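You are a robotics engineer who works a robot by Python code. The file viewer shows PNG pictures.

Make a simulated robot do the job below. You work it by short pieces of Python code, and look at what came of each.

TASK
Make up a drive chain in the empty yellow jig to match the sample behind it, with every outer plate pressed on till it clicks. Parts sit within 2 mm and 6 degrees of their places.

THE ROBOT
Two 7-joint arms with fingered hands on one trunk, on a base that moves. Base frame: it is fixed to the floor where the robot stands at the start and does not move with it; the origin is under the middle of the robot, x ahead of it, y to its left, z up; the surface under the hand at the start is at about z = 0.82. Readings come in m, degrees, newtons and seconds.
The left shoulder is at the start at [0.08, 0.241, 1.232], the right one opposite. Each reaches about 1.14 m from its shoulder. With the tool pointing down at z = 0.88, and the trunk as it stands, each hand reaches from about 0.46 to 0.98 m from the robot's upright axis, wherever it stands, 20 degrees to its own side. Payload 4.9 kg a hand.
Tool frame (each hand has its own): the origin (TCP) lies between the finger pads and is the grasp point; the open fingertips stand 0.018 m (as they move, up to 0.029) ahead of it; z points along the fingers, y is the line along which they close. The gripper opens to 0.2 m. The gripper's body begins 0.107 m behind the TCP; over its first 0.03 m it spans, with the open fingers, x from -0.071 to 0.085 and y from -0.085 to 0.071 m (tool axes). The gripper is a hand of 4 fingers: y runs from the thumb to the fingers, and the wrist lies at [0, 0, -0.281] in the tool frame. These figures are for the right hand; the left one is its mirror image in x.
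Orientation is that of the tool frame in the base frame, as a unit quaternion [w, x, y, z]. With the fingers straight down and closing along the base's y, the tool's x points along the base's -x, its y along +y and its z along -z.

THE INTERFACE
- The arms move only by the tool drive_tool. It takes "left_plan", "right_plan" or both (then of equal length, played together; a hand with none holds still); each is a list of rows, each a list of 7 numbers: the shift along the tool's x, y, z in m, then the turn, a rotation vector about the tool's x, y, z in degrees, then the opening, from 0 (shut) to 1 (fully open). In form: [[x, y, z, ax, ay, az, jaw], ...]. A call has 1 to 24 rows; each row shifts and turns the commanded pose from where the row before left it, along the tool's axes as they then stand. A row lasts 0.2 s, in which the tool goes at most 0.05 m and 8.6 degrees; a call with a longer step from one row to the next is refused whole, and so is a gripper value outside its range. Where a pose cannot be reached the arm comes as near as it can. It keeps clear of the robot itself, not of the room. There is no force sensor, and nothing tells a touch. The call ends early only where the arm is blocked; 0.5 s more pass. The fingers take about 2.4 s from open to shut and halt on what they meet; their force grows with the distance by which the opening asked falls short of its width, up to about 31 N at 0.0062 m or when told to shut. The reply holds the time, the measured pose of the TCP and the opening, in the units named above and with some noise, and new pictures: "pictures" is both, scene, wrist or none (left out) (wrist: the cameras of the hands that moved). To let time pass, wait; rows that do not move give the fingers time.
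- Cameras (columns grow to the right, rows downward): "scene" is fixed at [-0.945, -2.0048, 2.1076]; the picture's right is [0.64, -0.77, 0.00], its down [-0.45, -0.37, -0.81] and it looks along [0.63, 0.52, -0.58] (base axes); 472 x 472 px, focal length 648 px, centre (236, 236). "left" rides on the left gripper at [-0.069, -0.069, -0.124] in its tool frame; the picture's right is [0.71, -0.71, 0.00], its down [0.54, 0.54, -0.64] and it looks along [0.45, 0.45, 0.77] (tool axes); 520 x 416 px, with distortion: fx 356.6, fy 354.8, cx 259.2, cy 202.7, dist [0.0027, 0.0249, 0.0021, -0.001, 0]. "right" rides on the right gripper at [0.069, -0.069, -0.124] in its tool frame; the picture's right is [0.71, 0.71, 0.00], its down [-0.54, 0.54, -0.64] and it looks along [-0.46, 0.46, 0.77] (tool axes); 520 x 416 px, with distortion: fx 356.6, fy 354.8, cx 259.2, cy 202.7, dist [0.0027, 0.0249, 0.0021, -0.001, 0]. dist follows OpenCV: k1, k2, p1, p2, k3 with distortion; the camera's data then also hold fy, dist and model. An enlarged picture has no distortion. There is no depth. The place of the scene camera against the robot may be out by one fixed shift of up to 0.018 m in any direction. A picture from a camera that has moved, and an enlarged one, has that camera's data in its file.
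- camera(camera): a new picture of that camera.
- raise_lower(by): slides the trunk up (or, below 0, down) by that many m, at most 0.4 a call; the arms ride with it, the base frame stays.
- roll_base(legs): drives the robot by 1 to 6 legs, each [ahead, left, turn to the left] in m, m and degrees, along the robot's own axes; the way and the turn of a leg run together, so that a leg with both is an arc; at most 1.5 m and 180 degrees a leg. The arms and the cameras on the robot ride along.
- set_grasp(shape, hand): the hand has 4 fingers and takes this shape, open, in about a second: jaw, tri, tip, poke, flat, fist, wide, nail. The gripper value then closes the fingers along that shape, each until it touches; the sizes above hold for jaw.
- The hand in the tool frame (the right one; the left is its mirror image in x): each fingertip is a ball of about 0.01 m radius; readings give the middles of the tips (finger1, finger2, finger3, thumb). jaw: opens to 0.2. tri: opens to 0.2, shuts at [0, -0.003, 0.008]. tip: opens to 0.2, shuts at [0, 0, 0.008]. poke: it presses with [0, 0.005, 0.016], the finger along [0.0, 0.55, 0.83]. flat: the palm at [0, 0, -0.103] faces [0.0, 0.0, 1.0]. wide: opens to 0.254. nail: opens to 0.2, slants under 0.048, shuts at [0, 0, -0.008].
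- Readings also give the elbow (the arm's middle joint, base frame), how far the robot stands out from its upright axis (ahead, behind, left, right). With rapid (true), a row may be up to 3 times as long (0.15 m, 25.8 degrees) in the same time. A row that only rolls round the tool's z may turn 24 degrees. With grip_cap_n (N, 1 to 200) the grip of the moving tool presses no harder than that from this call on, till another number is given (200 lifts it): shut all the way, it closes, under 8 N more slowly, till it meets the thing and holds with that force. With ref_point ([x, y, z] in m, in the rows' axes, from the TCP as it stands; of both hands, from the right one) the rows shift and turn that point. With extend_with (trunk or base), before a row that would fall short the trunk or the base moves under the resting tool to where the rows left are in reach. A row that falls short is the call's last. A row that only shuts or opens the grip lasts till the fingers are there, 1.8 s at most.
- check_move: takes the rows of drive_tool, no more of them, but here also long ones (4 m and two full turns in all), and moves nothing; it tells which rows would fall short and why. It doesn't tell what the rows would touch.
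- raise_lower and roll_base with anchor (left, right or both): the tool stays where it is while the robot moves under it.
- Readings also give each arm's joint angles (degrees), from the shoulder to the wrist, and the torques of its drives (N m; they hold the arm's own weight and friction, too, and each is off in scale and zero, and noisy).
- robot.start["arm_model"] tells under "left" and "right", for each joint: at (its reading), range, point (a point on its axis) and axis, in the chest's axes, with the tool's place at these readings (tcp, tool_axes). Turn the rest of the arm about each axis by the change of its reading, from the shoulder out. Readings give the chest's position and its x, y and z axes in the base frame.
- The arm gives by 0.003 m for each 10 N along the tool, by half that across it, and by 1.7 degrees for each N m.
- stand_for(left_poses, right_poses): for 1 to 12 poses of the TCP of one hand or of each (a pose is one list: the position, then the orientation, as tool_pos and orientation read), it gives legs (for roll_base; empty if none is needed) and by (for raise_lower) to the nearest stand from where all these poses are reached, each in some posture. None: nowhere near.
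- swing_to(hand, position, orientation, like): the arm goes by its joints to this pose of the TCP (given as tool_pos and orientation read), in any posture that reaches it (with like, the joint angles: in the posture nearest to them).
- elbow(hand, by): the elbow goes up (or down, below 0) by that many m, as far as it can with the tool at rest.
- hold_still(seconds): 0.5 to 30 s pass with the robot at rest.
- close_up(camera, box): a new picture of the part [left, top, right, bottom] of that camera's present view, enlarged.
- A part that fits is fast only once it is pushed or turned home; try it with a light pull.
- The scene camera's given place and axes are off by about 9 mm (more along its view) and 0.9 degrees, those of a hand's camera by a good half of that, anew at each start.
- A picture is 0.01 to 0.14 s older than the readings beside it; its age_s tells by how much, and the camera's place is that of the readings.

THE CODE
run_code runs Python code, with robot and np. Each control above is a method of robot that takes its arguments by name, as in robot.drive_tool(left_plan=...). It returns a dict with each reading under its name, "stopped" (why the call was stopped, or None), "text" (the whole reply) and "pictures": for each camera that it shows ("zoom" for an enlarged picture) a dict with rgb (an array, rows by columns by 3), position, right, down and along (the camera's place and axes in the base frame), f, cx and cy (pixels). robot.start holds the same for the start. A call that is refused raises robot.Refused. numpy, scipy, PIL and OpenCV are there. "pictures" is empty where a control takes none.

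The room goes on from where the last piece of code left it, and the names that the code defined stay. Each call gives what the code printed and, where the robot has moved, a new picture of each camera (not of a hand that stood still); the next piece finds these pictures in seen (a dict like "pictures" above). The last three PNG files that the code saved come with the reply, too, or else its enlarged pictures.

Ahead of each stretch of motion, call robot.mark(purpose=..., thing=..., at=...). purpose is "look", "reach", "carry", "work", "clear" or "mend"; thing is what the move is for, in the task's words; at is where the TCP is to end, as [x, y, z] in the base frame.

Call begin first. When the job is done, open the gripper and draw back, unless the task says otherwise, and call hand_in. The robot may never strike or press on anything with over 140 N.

Request:
begin()

```text
The code runs in /workdir/runs/start0.
time: 0.0
left_tool_pos: [0.6088, 0.2359, 1.0967]
left_orientation: [-0.001, 0.0, 1.0, 0.001]
left_finger_gap: 0.1999
left_shape: jaw
left_fingertips: [[-0.11, 0.0, 0.0079], [0.0001, 0.1109, 0.0081], [0.1106, 0.0004, 0.0084], [0.0005, -0.1104, 0.0083]]
left_joint angles: [-49.5, 83.7, 65.2, 113.2, -93.9, -115.2, 26.8]
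left_joint torques: [-0.76, 27.69, -12.91, 1.41, 0.12, 0.07, -0.06]
left_elbow: [0.4001, -0.0746, 1.1978]
right_tool_pos: [0.5598, -0.306, 1.0384]
right_orientation: [-0.001, 0.001, 1.0, -0.001]
right_finger_gap: 0.1997
right_shape: jaw
right_fingertips: [[0.1095, 0.001, 0.0079], [-0.0004, 0.1085, 0.0081], [-0.1084, 0.0001, 0.0083], [-0.0009, -0.1101, 0.0077]]
right_joint angles: [60.5, 76.9, -68.1, 122.5, 90.0, -115.3, -30.6]
right_joint torques: [-0.44, 31.72, 11.92, 3.67, 0.12, -0.12, 0.0]
right_elbow: [0.3265, -0.6018, 1.1454]
trunk travel left (down, up): [-0.25, 0.59]
robot x, y, heading: [-0.0026, 0.0013, 0.2]
stands out: [0.729, 0.3, 0.358, 0.697]
chest position: [0.0047, -0.0021, 1.2314]
chest axes: [[1.0, 0.0, -0.0044], [0.0, 1.0, 0.0021], [0.0044, -0.0021, 1.0]]
at 0 s; pictures: scene, right, left
```

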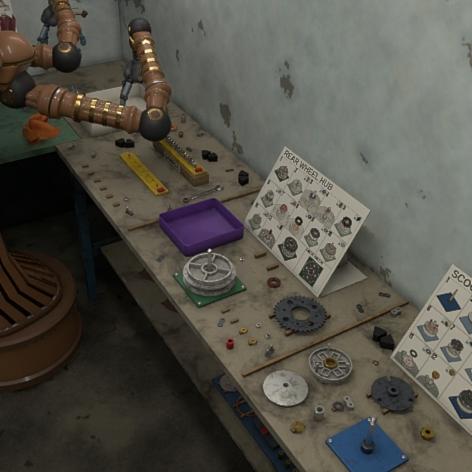

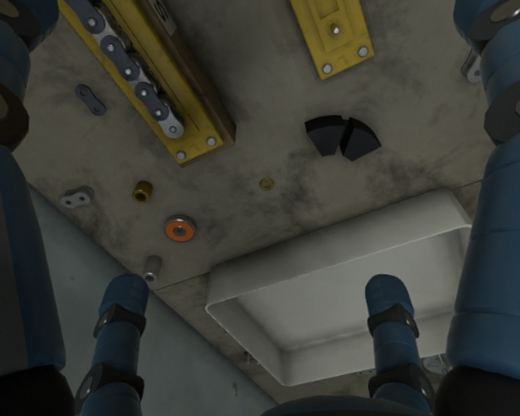

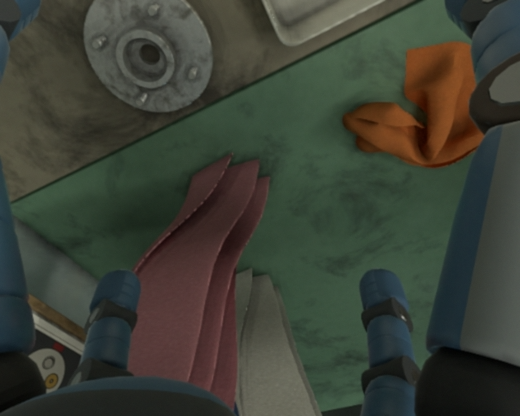

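```python
import json
print(robot.start.keys())
for k,v in robot.start['pictures'].items():
    print(k,{a:(b if a!='rgb' else b.shape) for a,b in v.items()})
print(robot.start['arm_model'])
from PIL import Image
def zoom(cam,box,name=None):
    r=robot.close_up(camera=cam,box=box)
    p=r['pictures']['zoom']
    if name: Image.fromarray(p['rgb']).save(name)
    return p
z1=zoom('scene',[80,100,260,280],'a.png')
z2=zoom('scene',[110,120,220,230],'b.png')
print({a:(b if a!='rgb' else b.shape) for a,b in z1.items()})
```

```text
dict_keys(['stopped', 'text', 'time', 'left_tool_pos', 'left_orientation', 'left_finger_gap', 'left_shape', 'left_fingertips', 'left_joint angles', 'left_joint torques', 'left_elbow', 'right_tool_pos', 'right_orientation', 'right_finger_gap', 'right_shape', 'right_fingertips', 'right_joint angles', 'right_joint torques', 'right_elbow', 'trunk travel left (down, up)', 'robot x, y, heading', 'stands out', 'chest position', 'chest axes', 'pictures', 'arm_model'])
scene {'position': array([-0.945 , -2.0048,  2.1076]), 'right': array([ 0.6397, -0.7686,  0.    ]), 'down': array([-0.4455, -0.3707, -0.8149]), 'along': array([ 0.6264,  0.5213, -0.5796]), 'f': 648.4, 'cx': 236.0, 'cy': 236.0, 'age_s': 0.058, 'rgb': (472, 472, 3)}
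right {'position': array([ 0.4923, -0.3785,  1.1613]), 'right': array([-0.7076,  0.7066,  0.0008]), 'down': array([0.5417, 0.5417, 0.6428]), 'along': array([ 0.4537,  0.4553, -0.766 ]), 'f': 356.6, 'cx': 259.2, 'cy': 202.7, 'fy': 354.8, 'dist': array([ 0.0027,  0.0249,  0.0021, -0.001 ,  0.    ]), 'model': 'radial', 'age_s': 0.02, 'rgb': (416, 520, 3)}
left {'position': array([0.6764, 0.1682, 1.2212]), 'right': array([-7.082e-01, -7.060e-01, -2.000e-04]), 'down': array([-0.5397,  0.5412,  0.6449]), 'along': array([-0.4552,  0.4568, -0.7643]), 'f': 356.6, 'cx': 259.2, 'cy': 202.7, 'fy': 354.8, 'dist': array([ 0.0027,  0.0249,  0.0021, -0.001 ,  0.    ]), 'model': 'radial', 'age_s': 0.016, 'rgb': (416, 520, 3)}
{'left': {'at': [-49.46, 83.71, 65.15, 113.21, -93.87, -115.24, 26.81], 'range': [[-107.0, 107.0], [-66.0, 124.0], [-147.0, 147.0], [2.0, 147.0], [-164.0, 164.0], [-115.0, 115.0], [-172.0, 172.0]], 'point': [[0.0741, 0.2438, 0.1103], [0.0746, 0.2436, 0.0], [0.1613, 0.1422, -0.0141], [0.3934, -0.0713, -0.0297], [0.4832, 0.0158, 0.0296], [0.5969, 0.2428, 0.1495], [0.5974, 0.2426, 0.0795]], 'axis': [[-0.0044, 0.0021, 1.0], [-0.7599, -0.65, -0.0019], [-0.6466, 0.7556, 0.1051], [-0.2586, -0.3468, 0.9016], [-0.4048, -0.8085, -0.4271], [0.8925, -0.451, 0.0078], [-0.0073, 0.0029, 1.0]], 'slides': [False, False, False, False, False, False, False], 'tcp': [0.5989, 0.242, -0.1312], 'tool_axes': [[-1.0, 0.0, -0.0073], [0.0, 1.0, -0.0029], [0.0073, -0.0029, -1.0]]}, 'right': {'at': [60.49, 76.91, -68.14, 122.46, 90.0, -115.28, -30.62], 'range': [[-107.0, 107.0], [-66.0, 124.0], [-147.0, 147.0], [2.0, 147.0], [-164.0, 164.0], [-115.0, 115.0], [-172.0, 172.0]], 'point': [[0.0741, -0.2381, 0.1113], [0.0746, -0.2383, 0.001], [0.1391, -0.3521, -0.0289], [0.3247, -0.6017, -0.0834], [0.4207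, -0.5198, -0.0265], [0.549, -0.3009, 0.0936], [0.5496, -0.3012, 0.0236]], 'axis': [[0.0044, -0.0021, -1.0], [-0.8703, -0.4926, -0.0028], [0.4808, -0.8482, -0.2225], [-0.2245, -0.3644, 0.9038], [0.4572, 0.7797, 0.4279], [0.8606, -0.5093, 0.0084], [0.0078, -0.0034, -1.0]], 'slides': [False, False, False, False, False, False, False], 'tcp': [0.5512, -0.3019, -0.1871], 'tool_axes': [[-1.0, 0.0, -0.0078], [0.0, 1.0, -0.0034], [0.0078, -0.0034, -1.0]]}}
{'position': array([-0.945 , -2.0048,  2.1076]), 'right': array([ 0.6397, -0.7686,  0.    ]), 'down': array([-0.4455, -0.3707, -0.8149]), 'along': array([ 0.6264,  0.5213, -0.5796]), 'f': 1700.3, 'cx': 409.1, 'cy': 356.6, 'age_s': 0.058, 'rgb': (472, 472, 3)}
at 0 s; pictures: a.png, b.png
```

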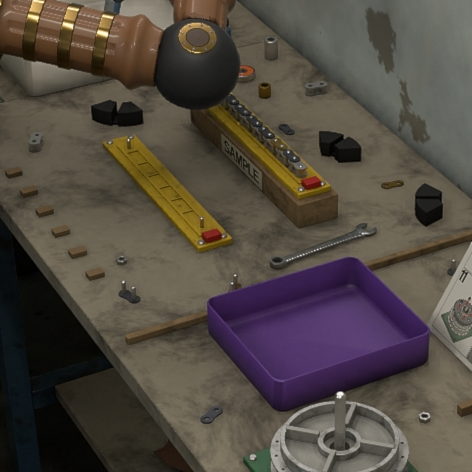

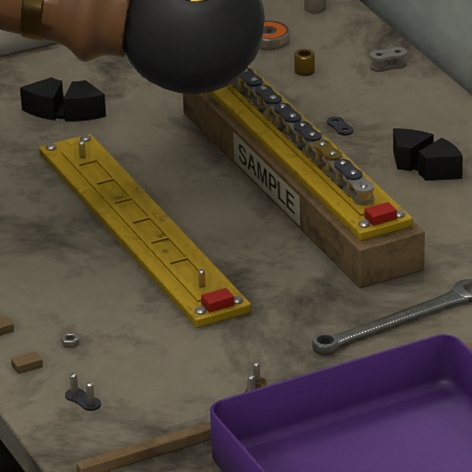

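```python
def zs(cam,box,name,scale=2):
    p=zoom(cam,box)
    im=Image.fromarray(p['rgb']); im=im.resize((im.width*scale,im.height*scale),Image.LANCZOS); im.save(name); return p
z=zs('scene',[150,125,220,195],'a.png')
z=zs('scene',[70,130,150,210],'b.png')
z=zs('scene',[105,160,185,240],'c.png')
```

```text
at 0 s; pictures: a.png, b.png, c.png
```

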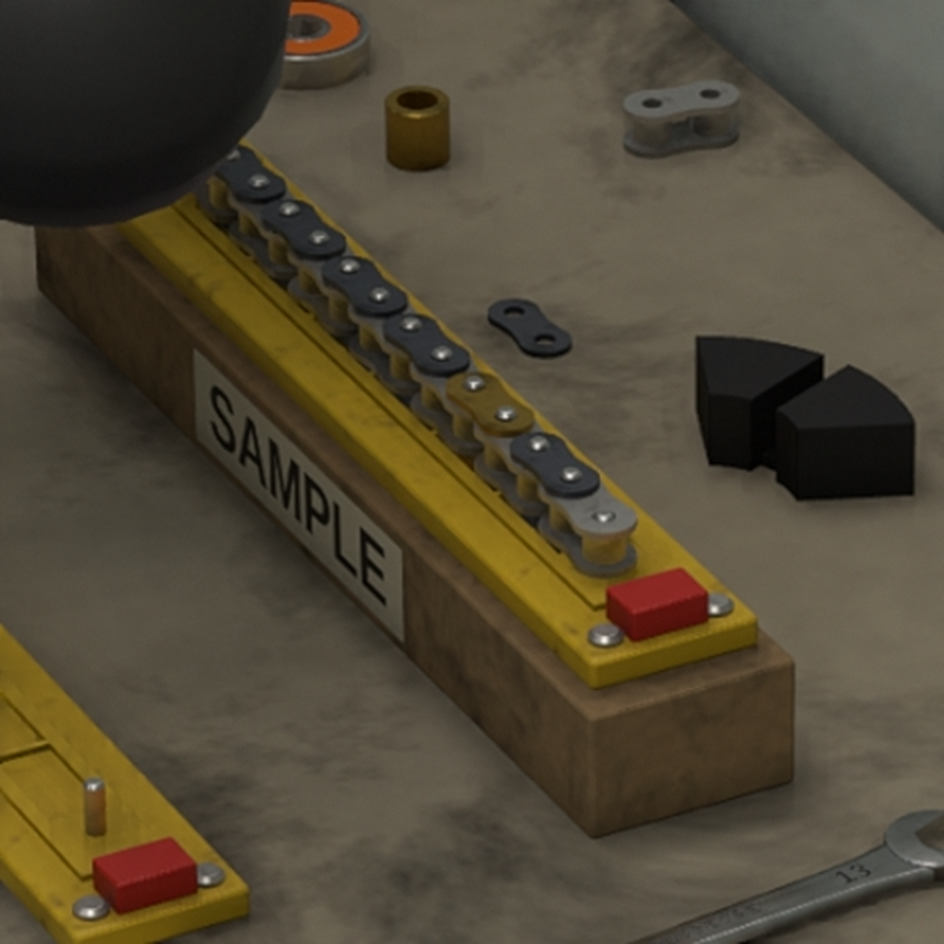

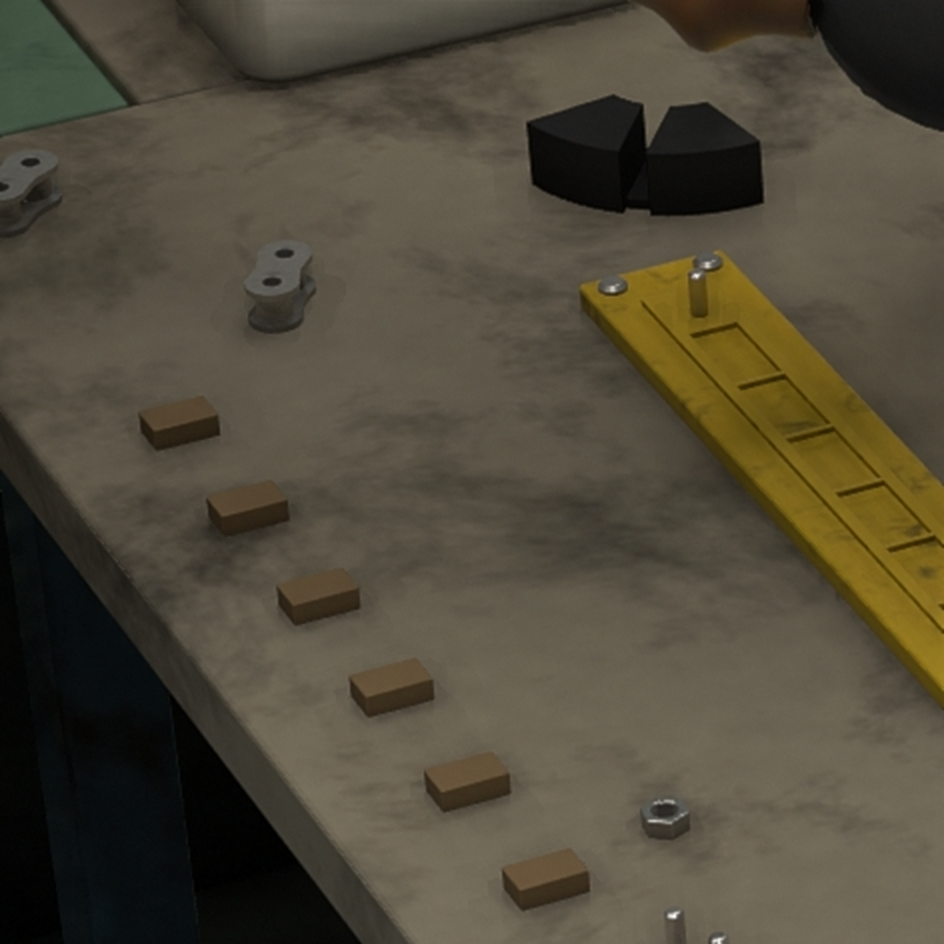

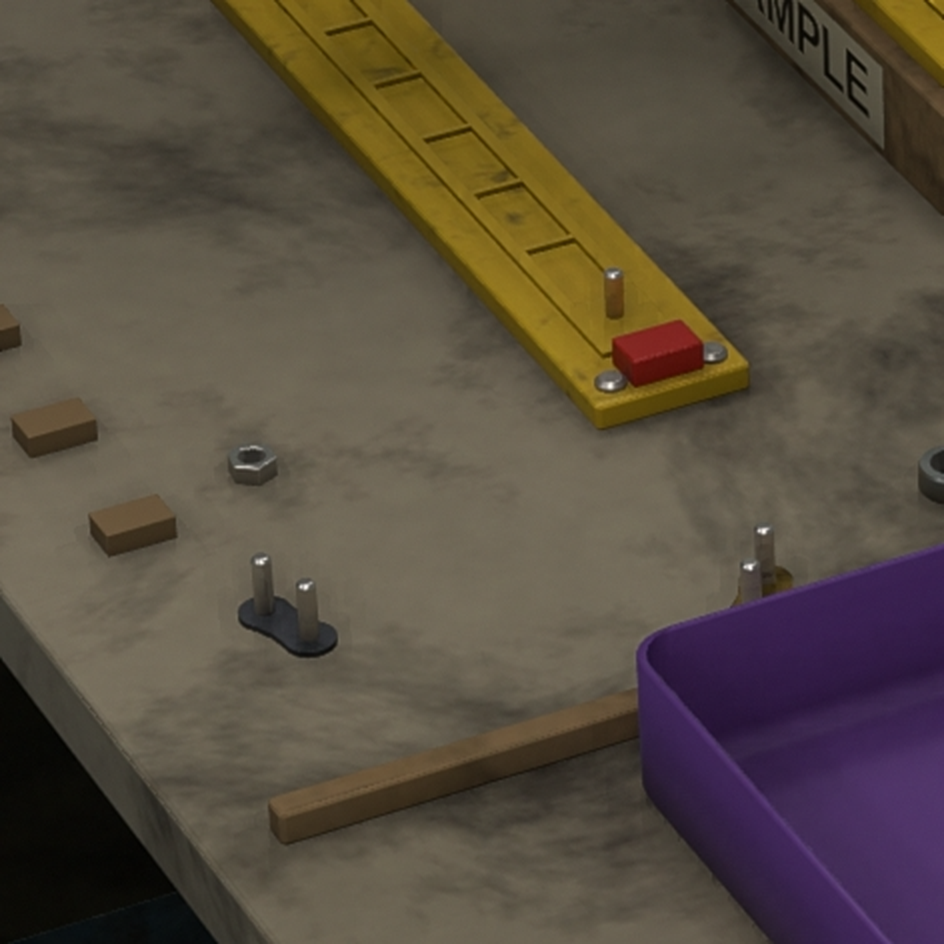

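```python
z=zs('right',[50,0,250,160],'a.png')
z=zs('right',[50,140,250,300],'b.png')
z=zs('right',[280,0,500,176],'c.png')
```

```text
at 0 s; pictures: a.png, b.png, c.png
```

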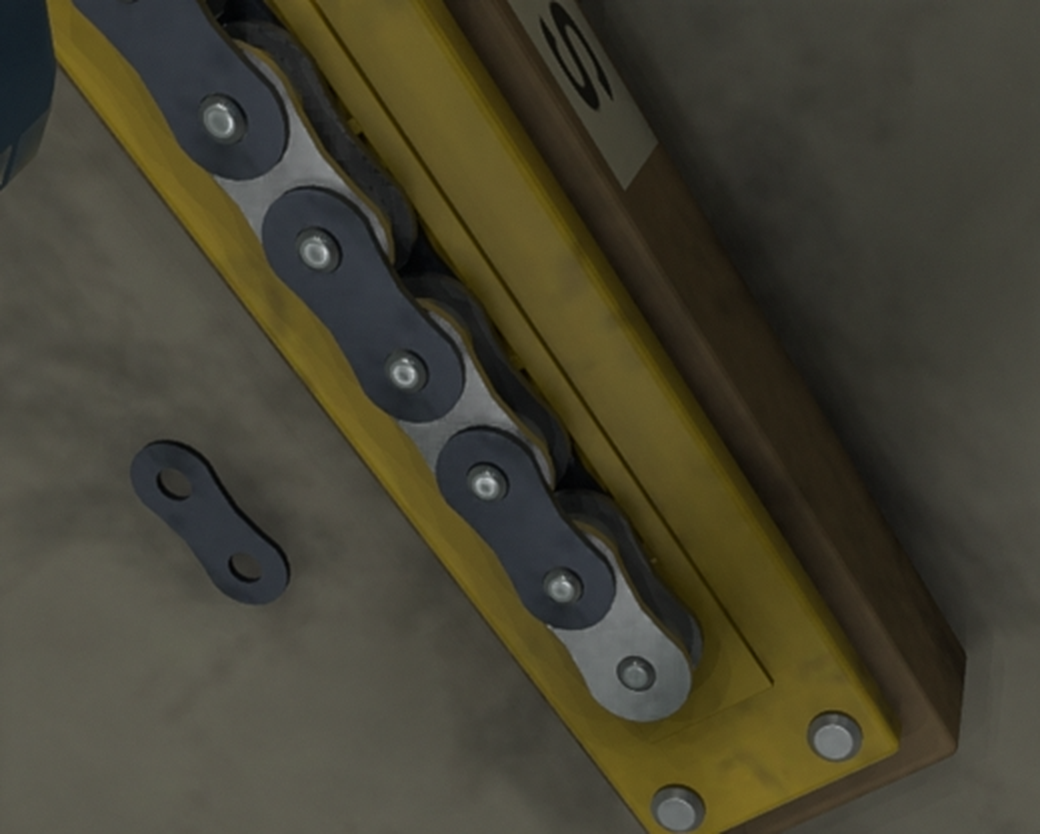

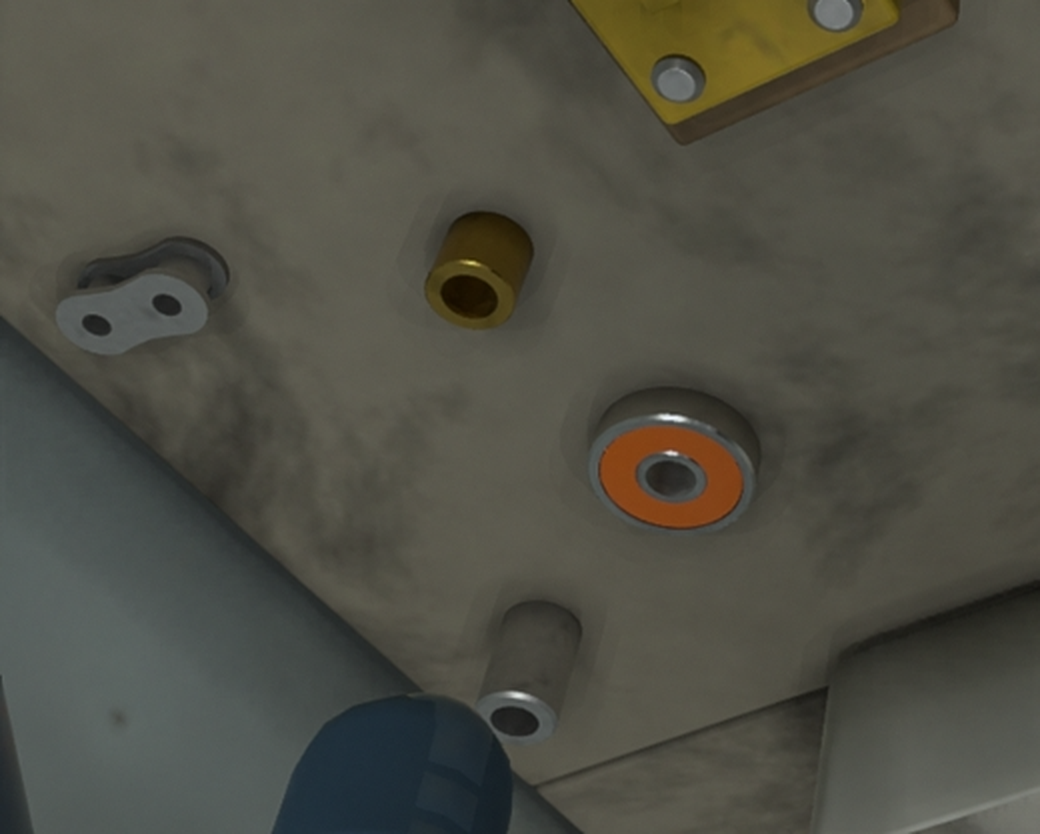

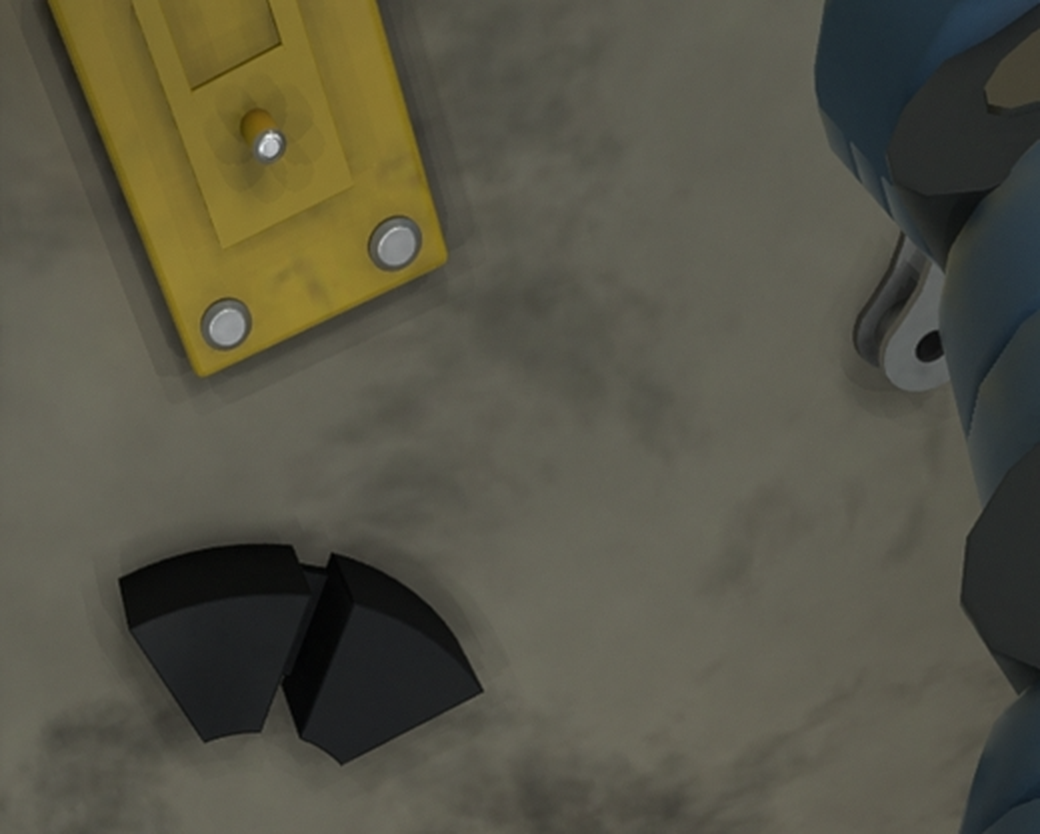

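```python
z=zs('scene',[40,70,160,190],'a.png')
z=zs('scene',[160,90,280,210],'b.png')
z=zs('scene',[130,200,280,350],'c.png')
```

```text
at 0 s; pictures: a.png, b.png, c.png
```

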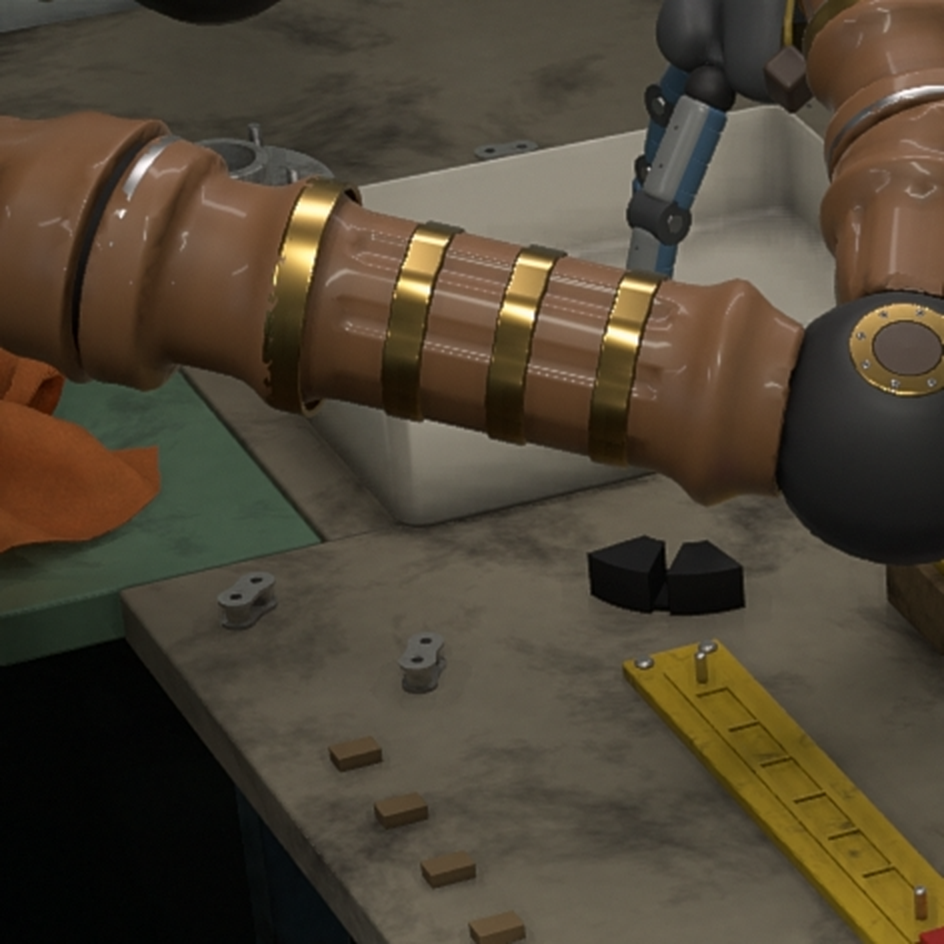

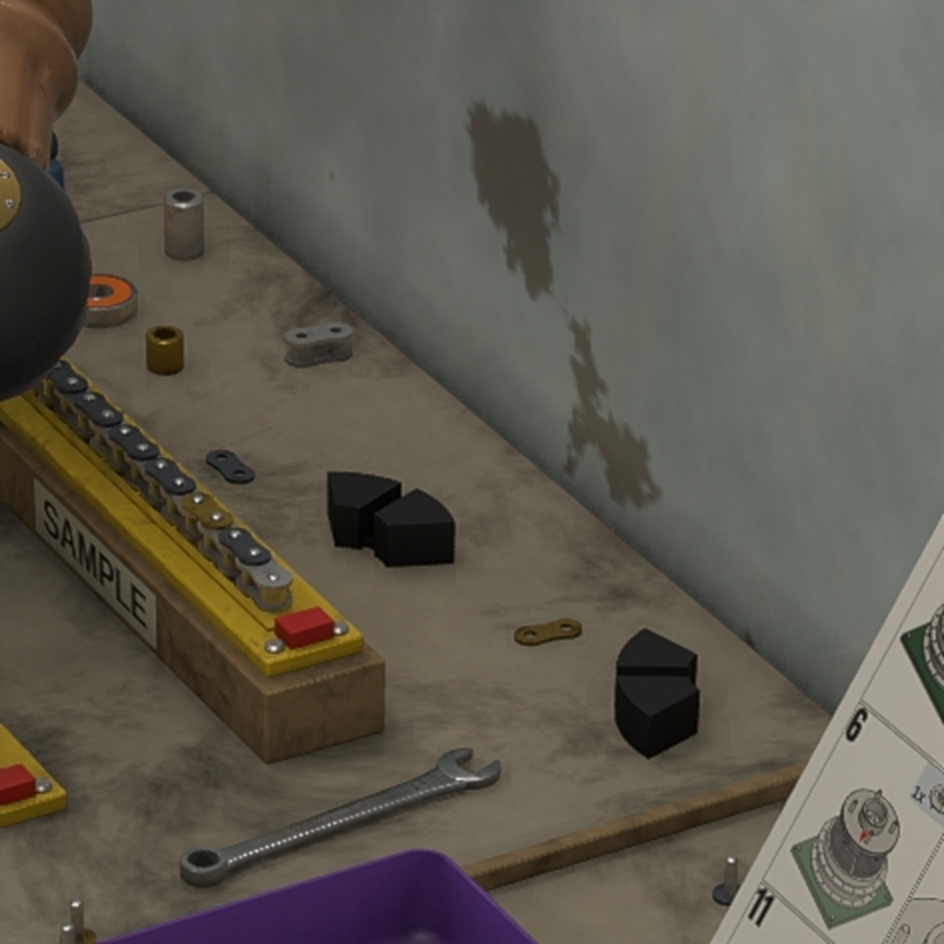

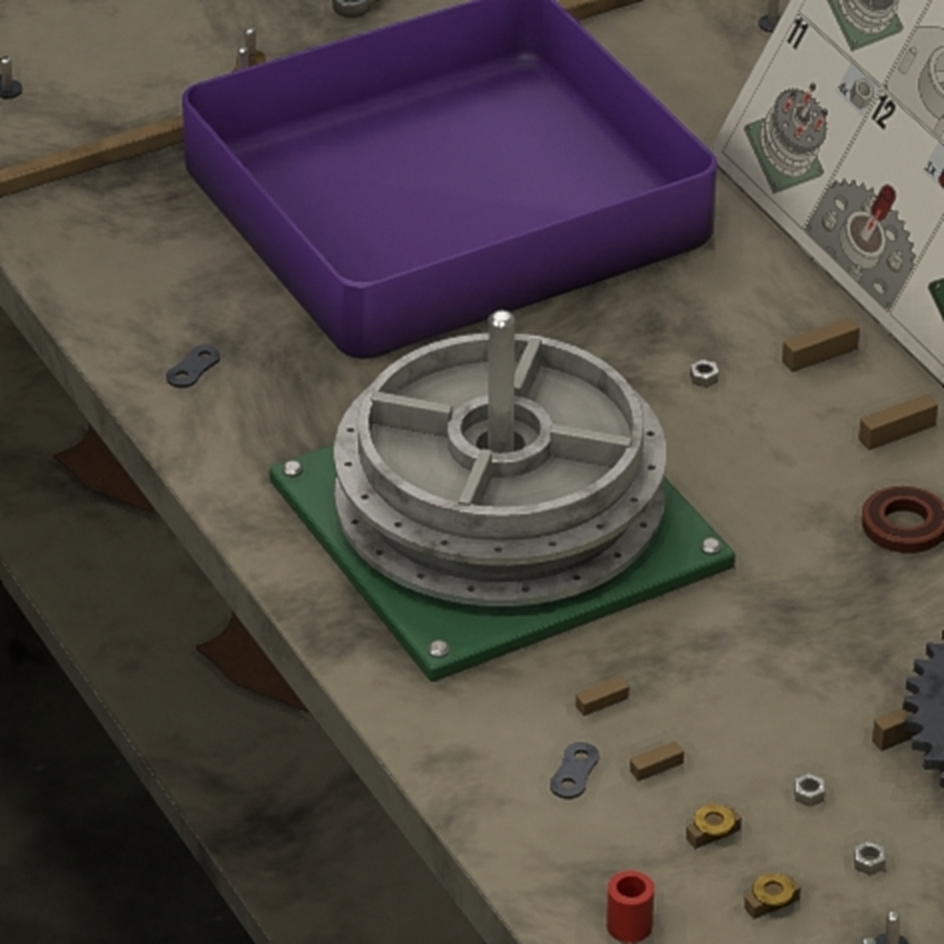

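```python
z=zs('scene',[200,230,340,370],'a.png')
z=zs('scene',[300,240,440,380],'b.png')
z=zs('scene',[240,330,400,472],'c.png')
```

```text
at 0 s; pictures: a.png, b.png, c.png
```

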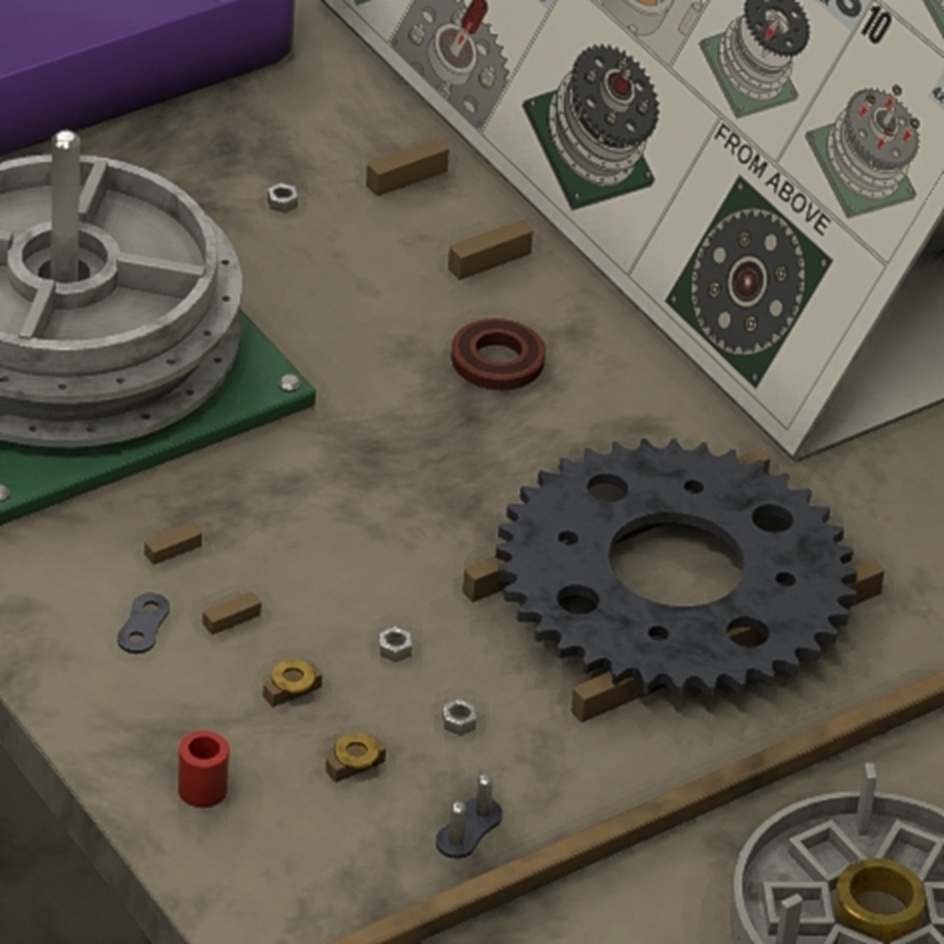

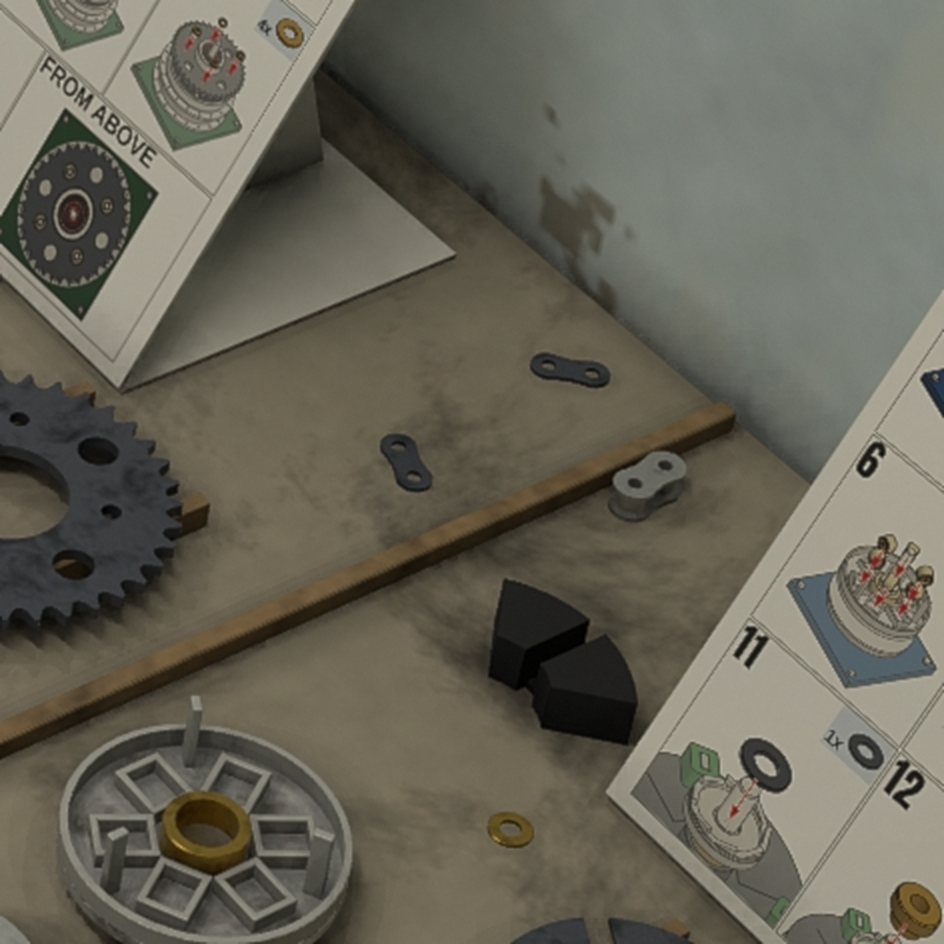

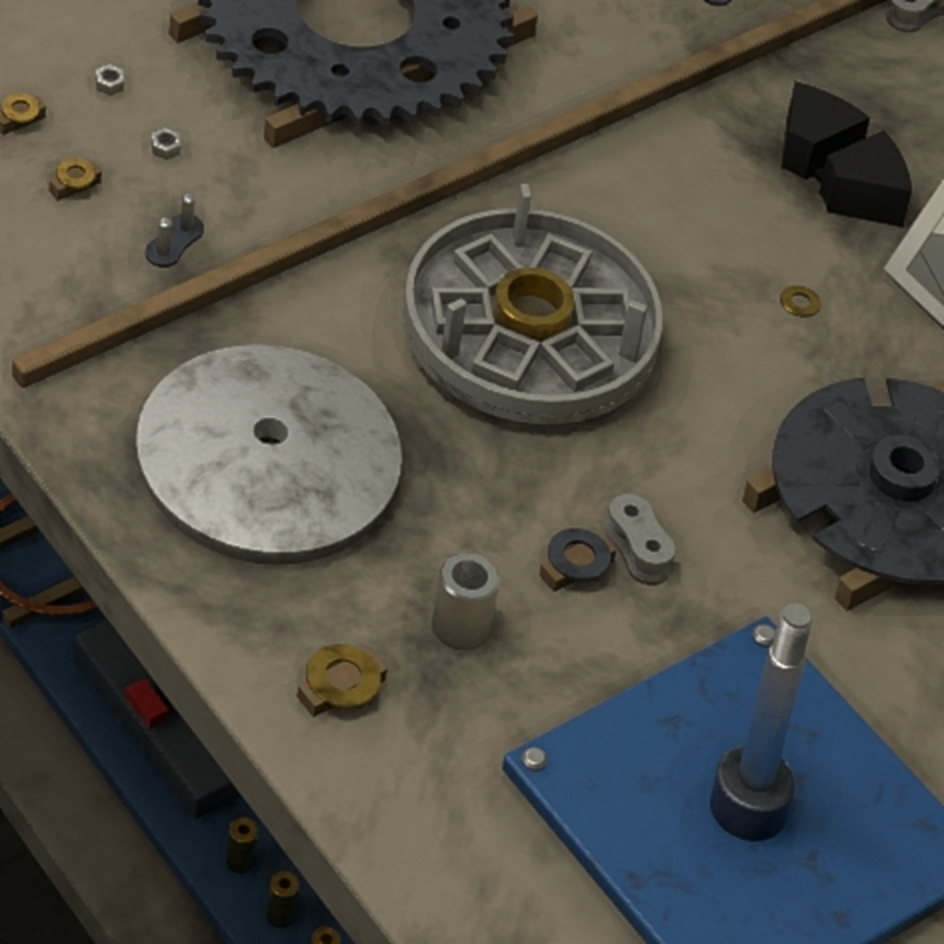

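```python
z=zs('scene',[20,30,140,150],'a.png')
z=zs('scene',[362,362,472,472],'b.png')
z=zs('scene',[80,200,240,360],'c.png')
```

```text
at 0 s; pictures: a.png, b.png, c.png
```

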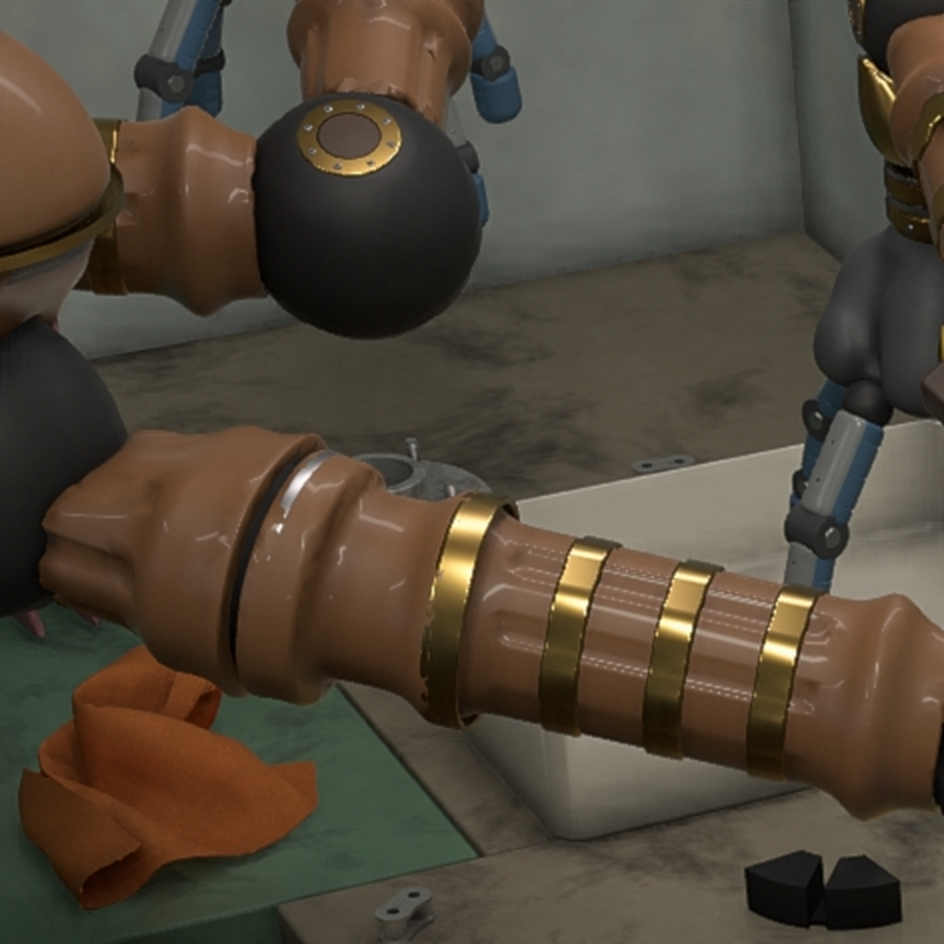

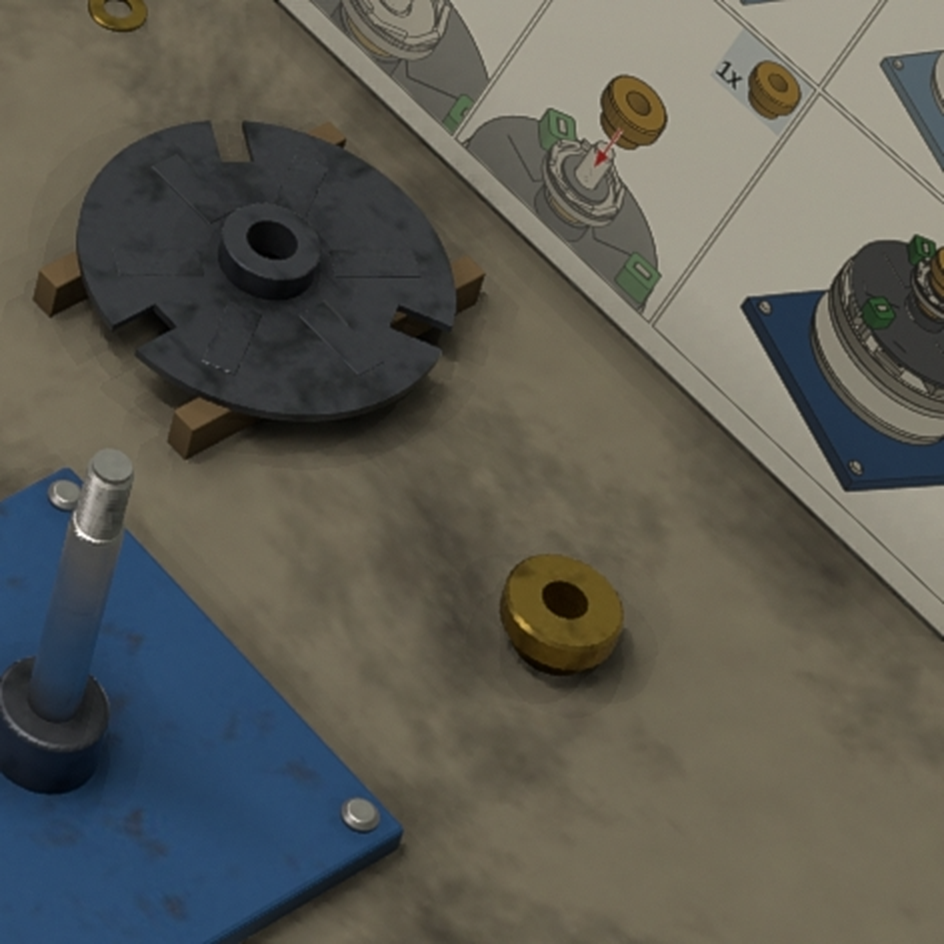

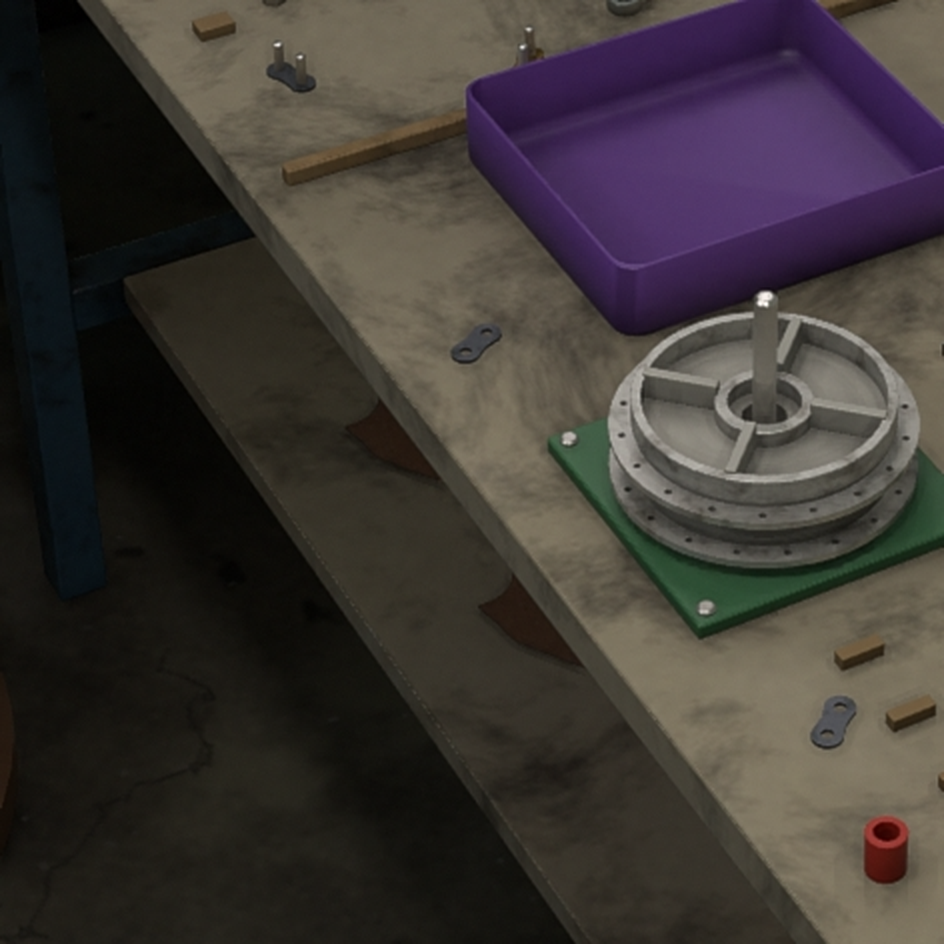

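```python
z=zs('left',[0,0,260,208],'a.png')
z=zs('right',[200,200,470,416],'b.png')
z=zs('left',[0,208,260,416],'c.png')
```

```text
at 0 s; pictures: a.png, b.png, c.png
```

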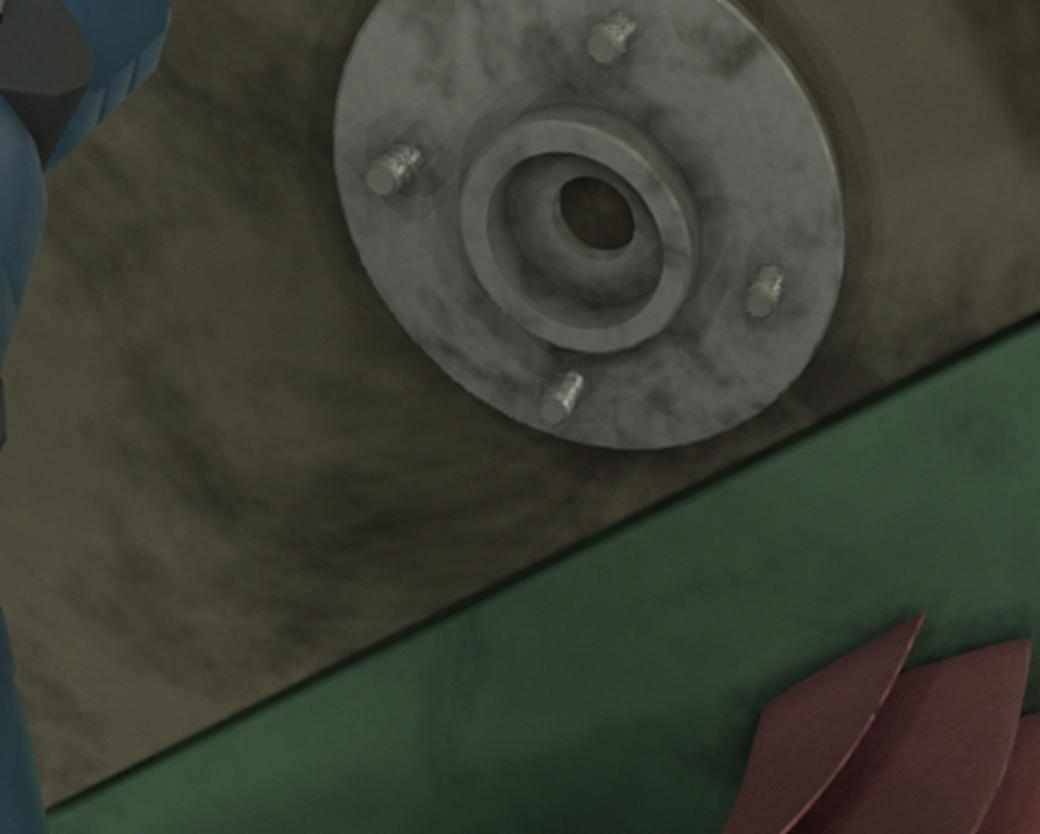

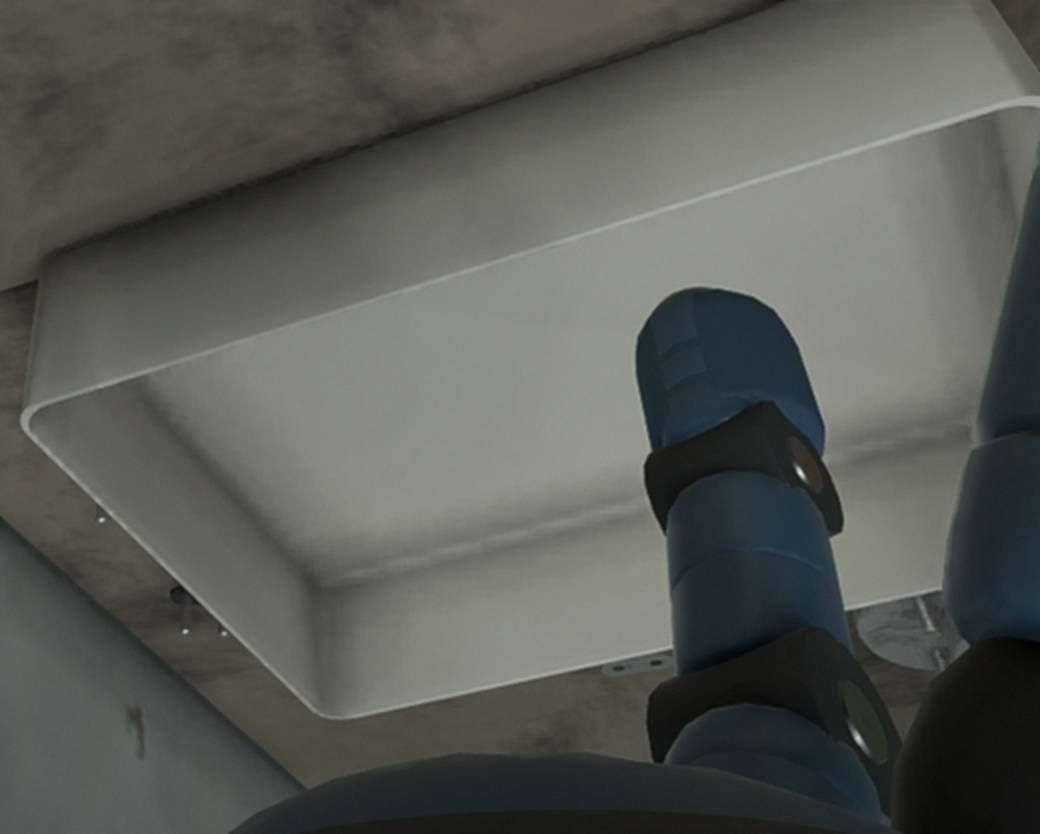

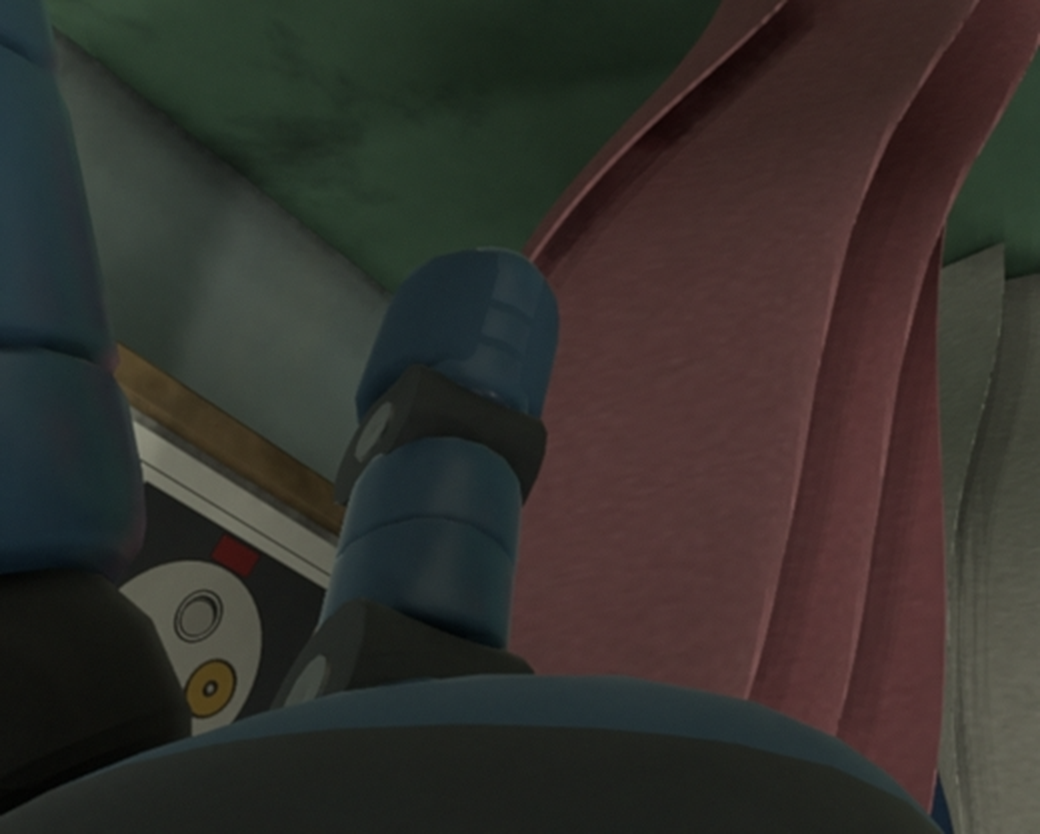

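```python
import cv2
from scipy.spatial.transform import Rotation as Rot
def ray(p,u,v):
    if 'dist' in p and p.get('dist') is not None:
        K=np.array([[p['f'],0,p['cx']],[0,p.get('fy',p['f']),p['cy']],[0,0,1]])
        xy=cv2.undistortPoints(np.array([[[u,v]]],float),K,np.array(p['dist'],float))[0,0]
    else:
        xy=[(u-p['cx'])/p['f'],(v-p['cy'])/p.get('fy',p['f'])]
    d=p['along']+xy[0]*p['right']+xy[1]*p['down']
    return np.array(p['position'],float),d/np.linalg.norm(d)
def onz(p,u,v,z):
    o,d=ray(p,u,v); return o+d*(z-o[2])/d[2]
def proj(p,X):
    X=np.atleast_2d(X)-p['position']
    zc=X@p['along']; x=X@p['right']/zc; y=X@p['down']/zc
    if 'dist' in p and p.get('dist') is not None:
        k1,k2,p1,p2,k3=p['dist']; r2=x*x+y*y; s=1+k1*r2+k2*r2**2+k3*r2**3
        x,y=x*s+2*p1*x*y+p2*(r2+2*x*x), y*s+p1*(r2+2*y*y)+2*p2*x*y
    return np.stack([p['f']*x+p['cx'],p.get('fy',p['f'])*y+p['cy']],-1)
def tri(rays):
    A=np.zeros((3,3));b=np.zeros(3)
    for o,d in rays:
        M=np.eye(3)-np.outer(d,d);A+=M;b+=M@o
    X=np.linalg.solve(A,b)
    return X,[np.linalg.norm(np.cross(X-o,d)) for o,d in rays]
S0=robot.start['pictures']['scene'];R0=robot.start['pictures']['right'];L0=robot.start['pictures']['left']
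def b2p(box,u,v,W,H):
    return box[0]+u/W*(box[2]-box[0]), box[1]+v/H*(box[3]-box[1])
# jig far end screws, pin
pairs={'screwF':(b2p([70,130,150,210],612,287,944,944),b2p([280,0,500,176],395,243,1040,834)),
'screwB':(b2p([70,130,150,210],707,262,944,944),b2p([280,0,500,176],226,324,1040,834)),
'pin':(b2p([70,130,150,210],697,274,944,944),b2p([280,0,500,176],269,146,1040,834)),
'plate':(b2p([150,125,220,195],530,327,944,944),b2p([50,0,250,160],210,523,1040,834)),
'inner':(b2p([150,125,220,195],681,98,944,944),b2p([50,140,250,300],132,314,1040,834))}
for k,(a,b) in pairs.items():
    print(k,tri([ray(S0,*a),ray(R0,*b)]))
def ortho(p,x0,x1,y0,y1,z,res):
    xs=np.arange(x1,x0,-res); ys=np.arange(y1,y0,-res)
    X,Y=np.meshgrid(xs,ys,indexing='ij')
    P=np.stack([X.ravel(),Y.ravel(),np.full(X.size,z)],-1)
    uv=proj(p,P).astype(np.float32).reshape(*X.shape,2)
    return cv2.remap(p['rgb'],uv[...,0]-0.5,uv[...,1]-0.5,cv2.INTER_CUBIC)
im=ortho(S0,-0.3,1.3,-2.0,0.6,0.82,0.002)
im=np.ascontiguousarray(im)
for x in np.arange(-0.2,1.3,0.2):
    r=int((1.3-x)/0.002); cv2.line(im,(0,r),(im.shape[1],r),(255,255,0),1); cv2.putText(im,'%.1f'%x,(2,r-2),0,0.4,(255,255,0))
for y in np.arange(-1.8,0.6,0.2):
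    c=int((0.6-y)/0.002); cv2.line(im,(c,0),(c,im.shape[0]),(0,255,255),1); cv2.putText(im,'%.1f'%y,(c+2,12),0,0.4,(0,255,255))
Image.fromarray(im).save('a.png')
```

```text
screwF (array([ 0.4857792 , -0.26300336,  0.9141772 ]), [np.float64(0.01584994673481029), np.float64(0.01584994673481044)])
screwB (array([ 0.51094046, -0.27681032,  0.92010731]), [np.float64(0.012196827674547635), np.float64(0.012196827674547718)])
pin (array([ 0.49185953, -0.29432991,  0.92934675]), [np.float64(0.012380051598795455), np.float64(0.012380051598795587)])
plate (array([ 0.6850818 , -0.39377796,  0.8938991 ]), [np.float64(0.01392739984581593), np.float64(0.013927399845815964)])
inner (array([ 0.79393887, -0.35211648,  0.90391729]), [np.float64(0.021425635707431317), np.float64(0.021425635707431317)])
at 0 s; pictures: a.png
```

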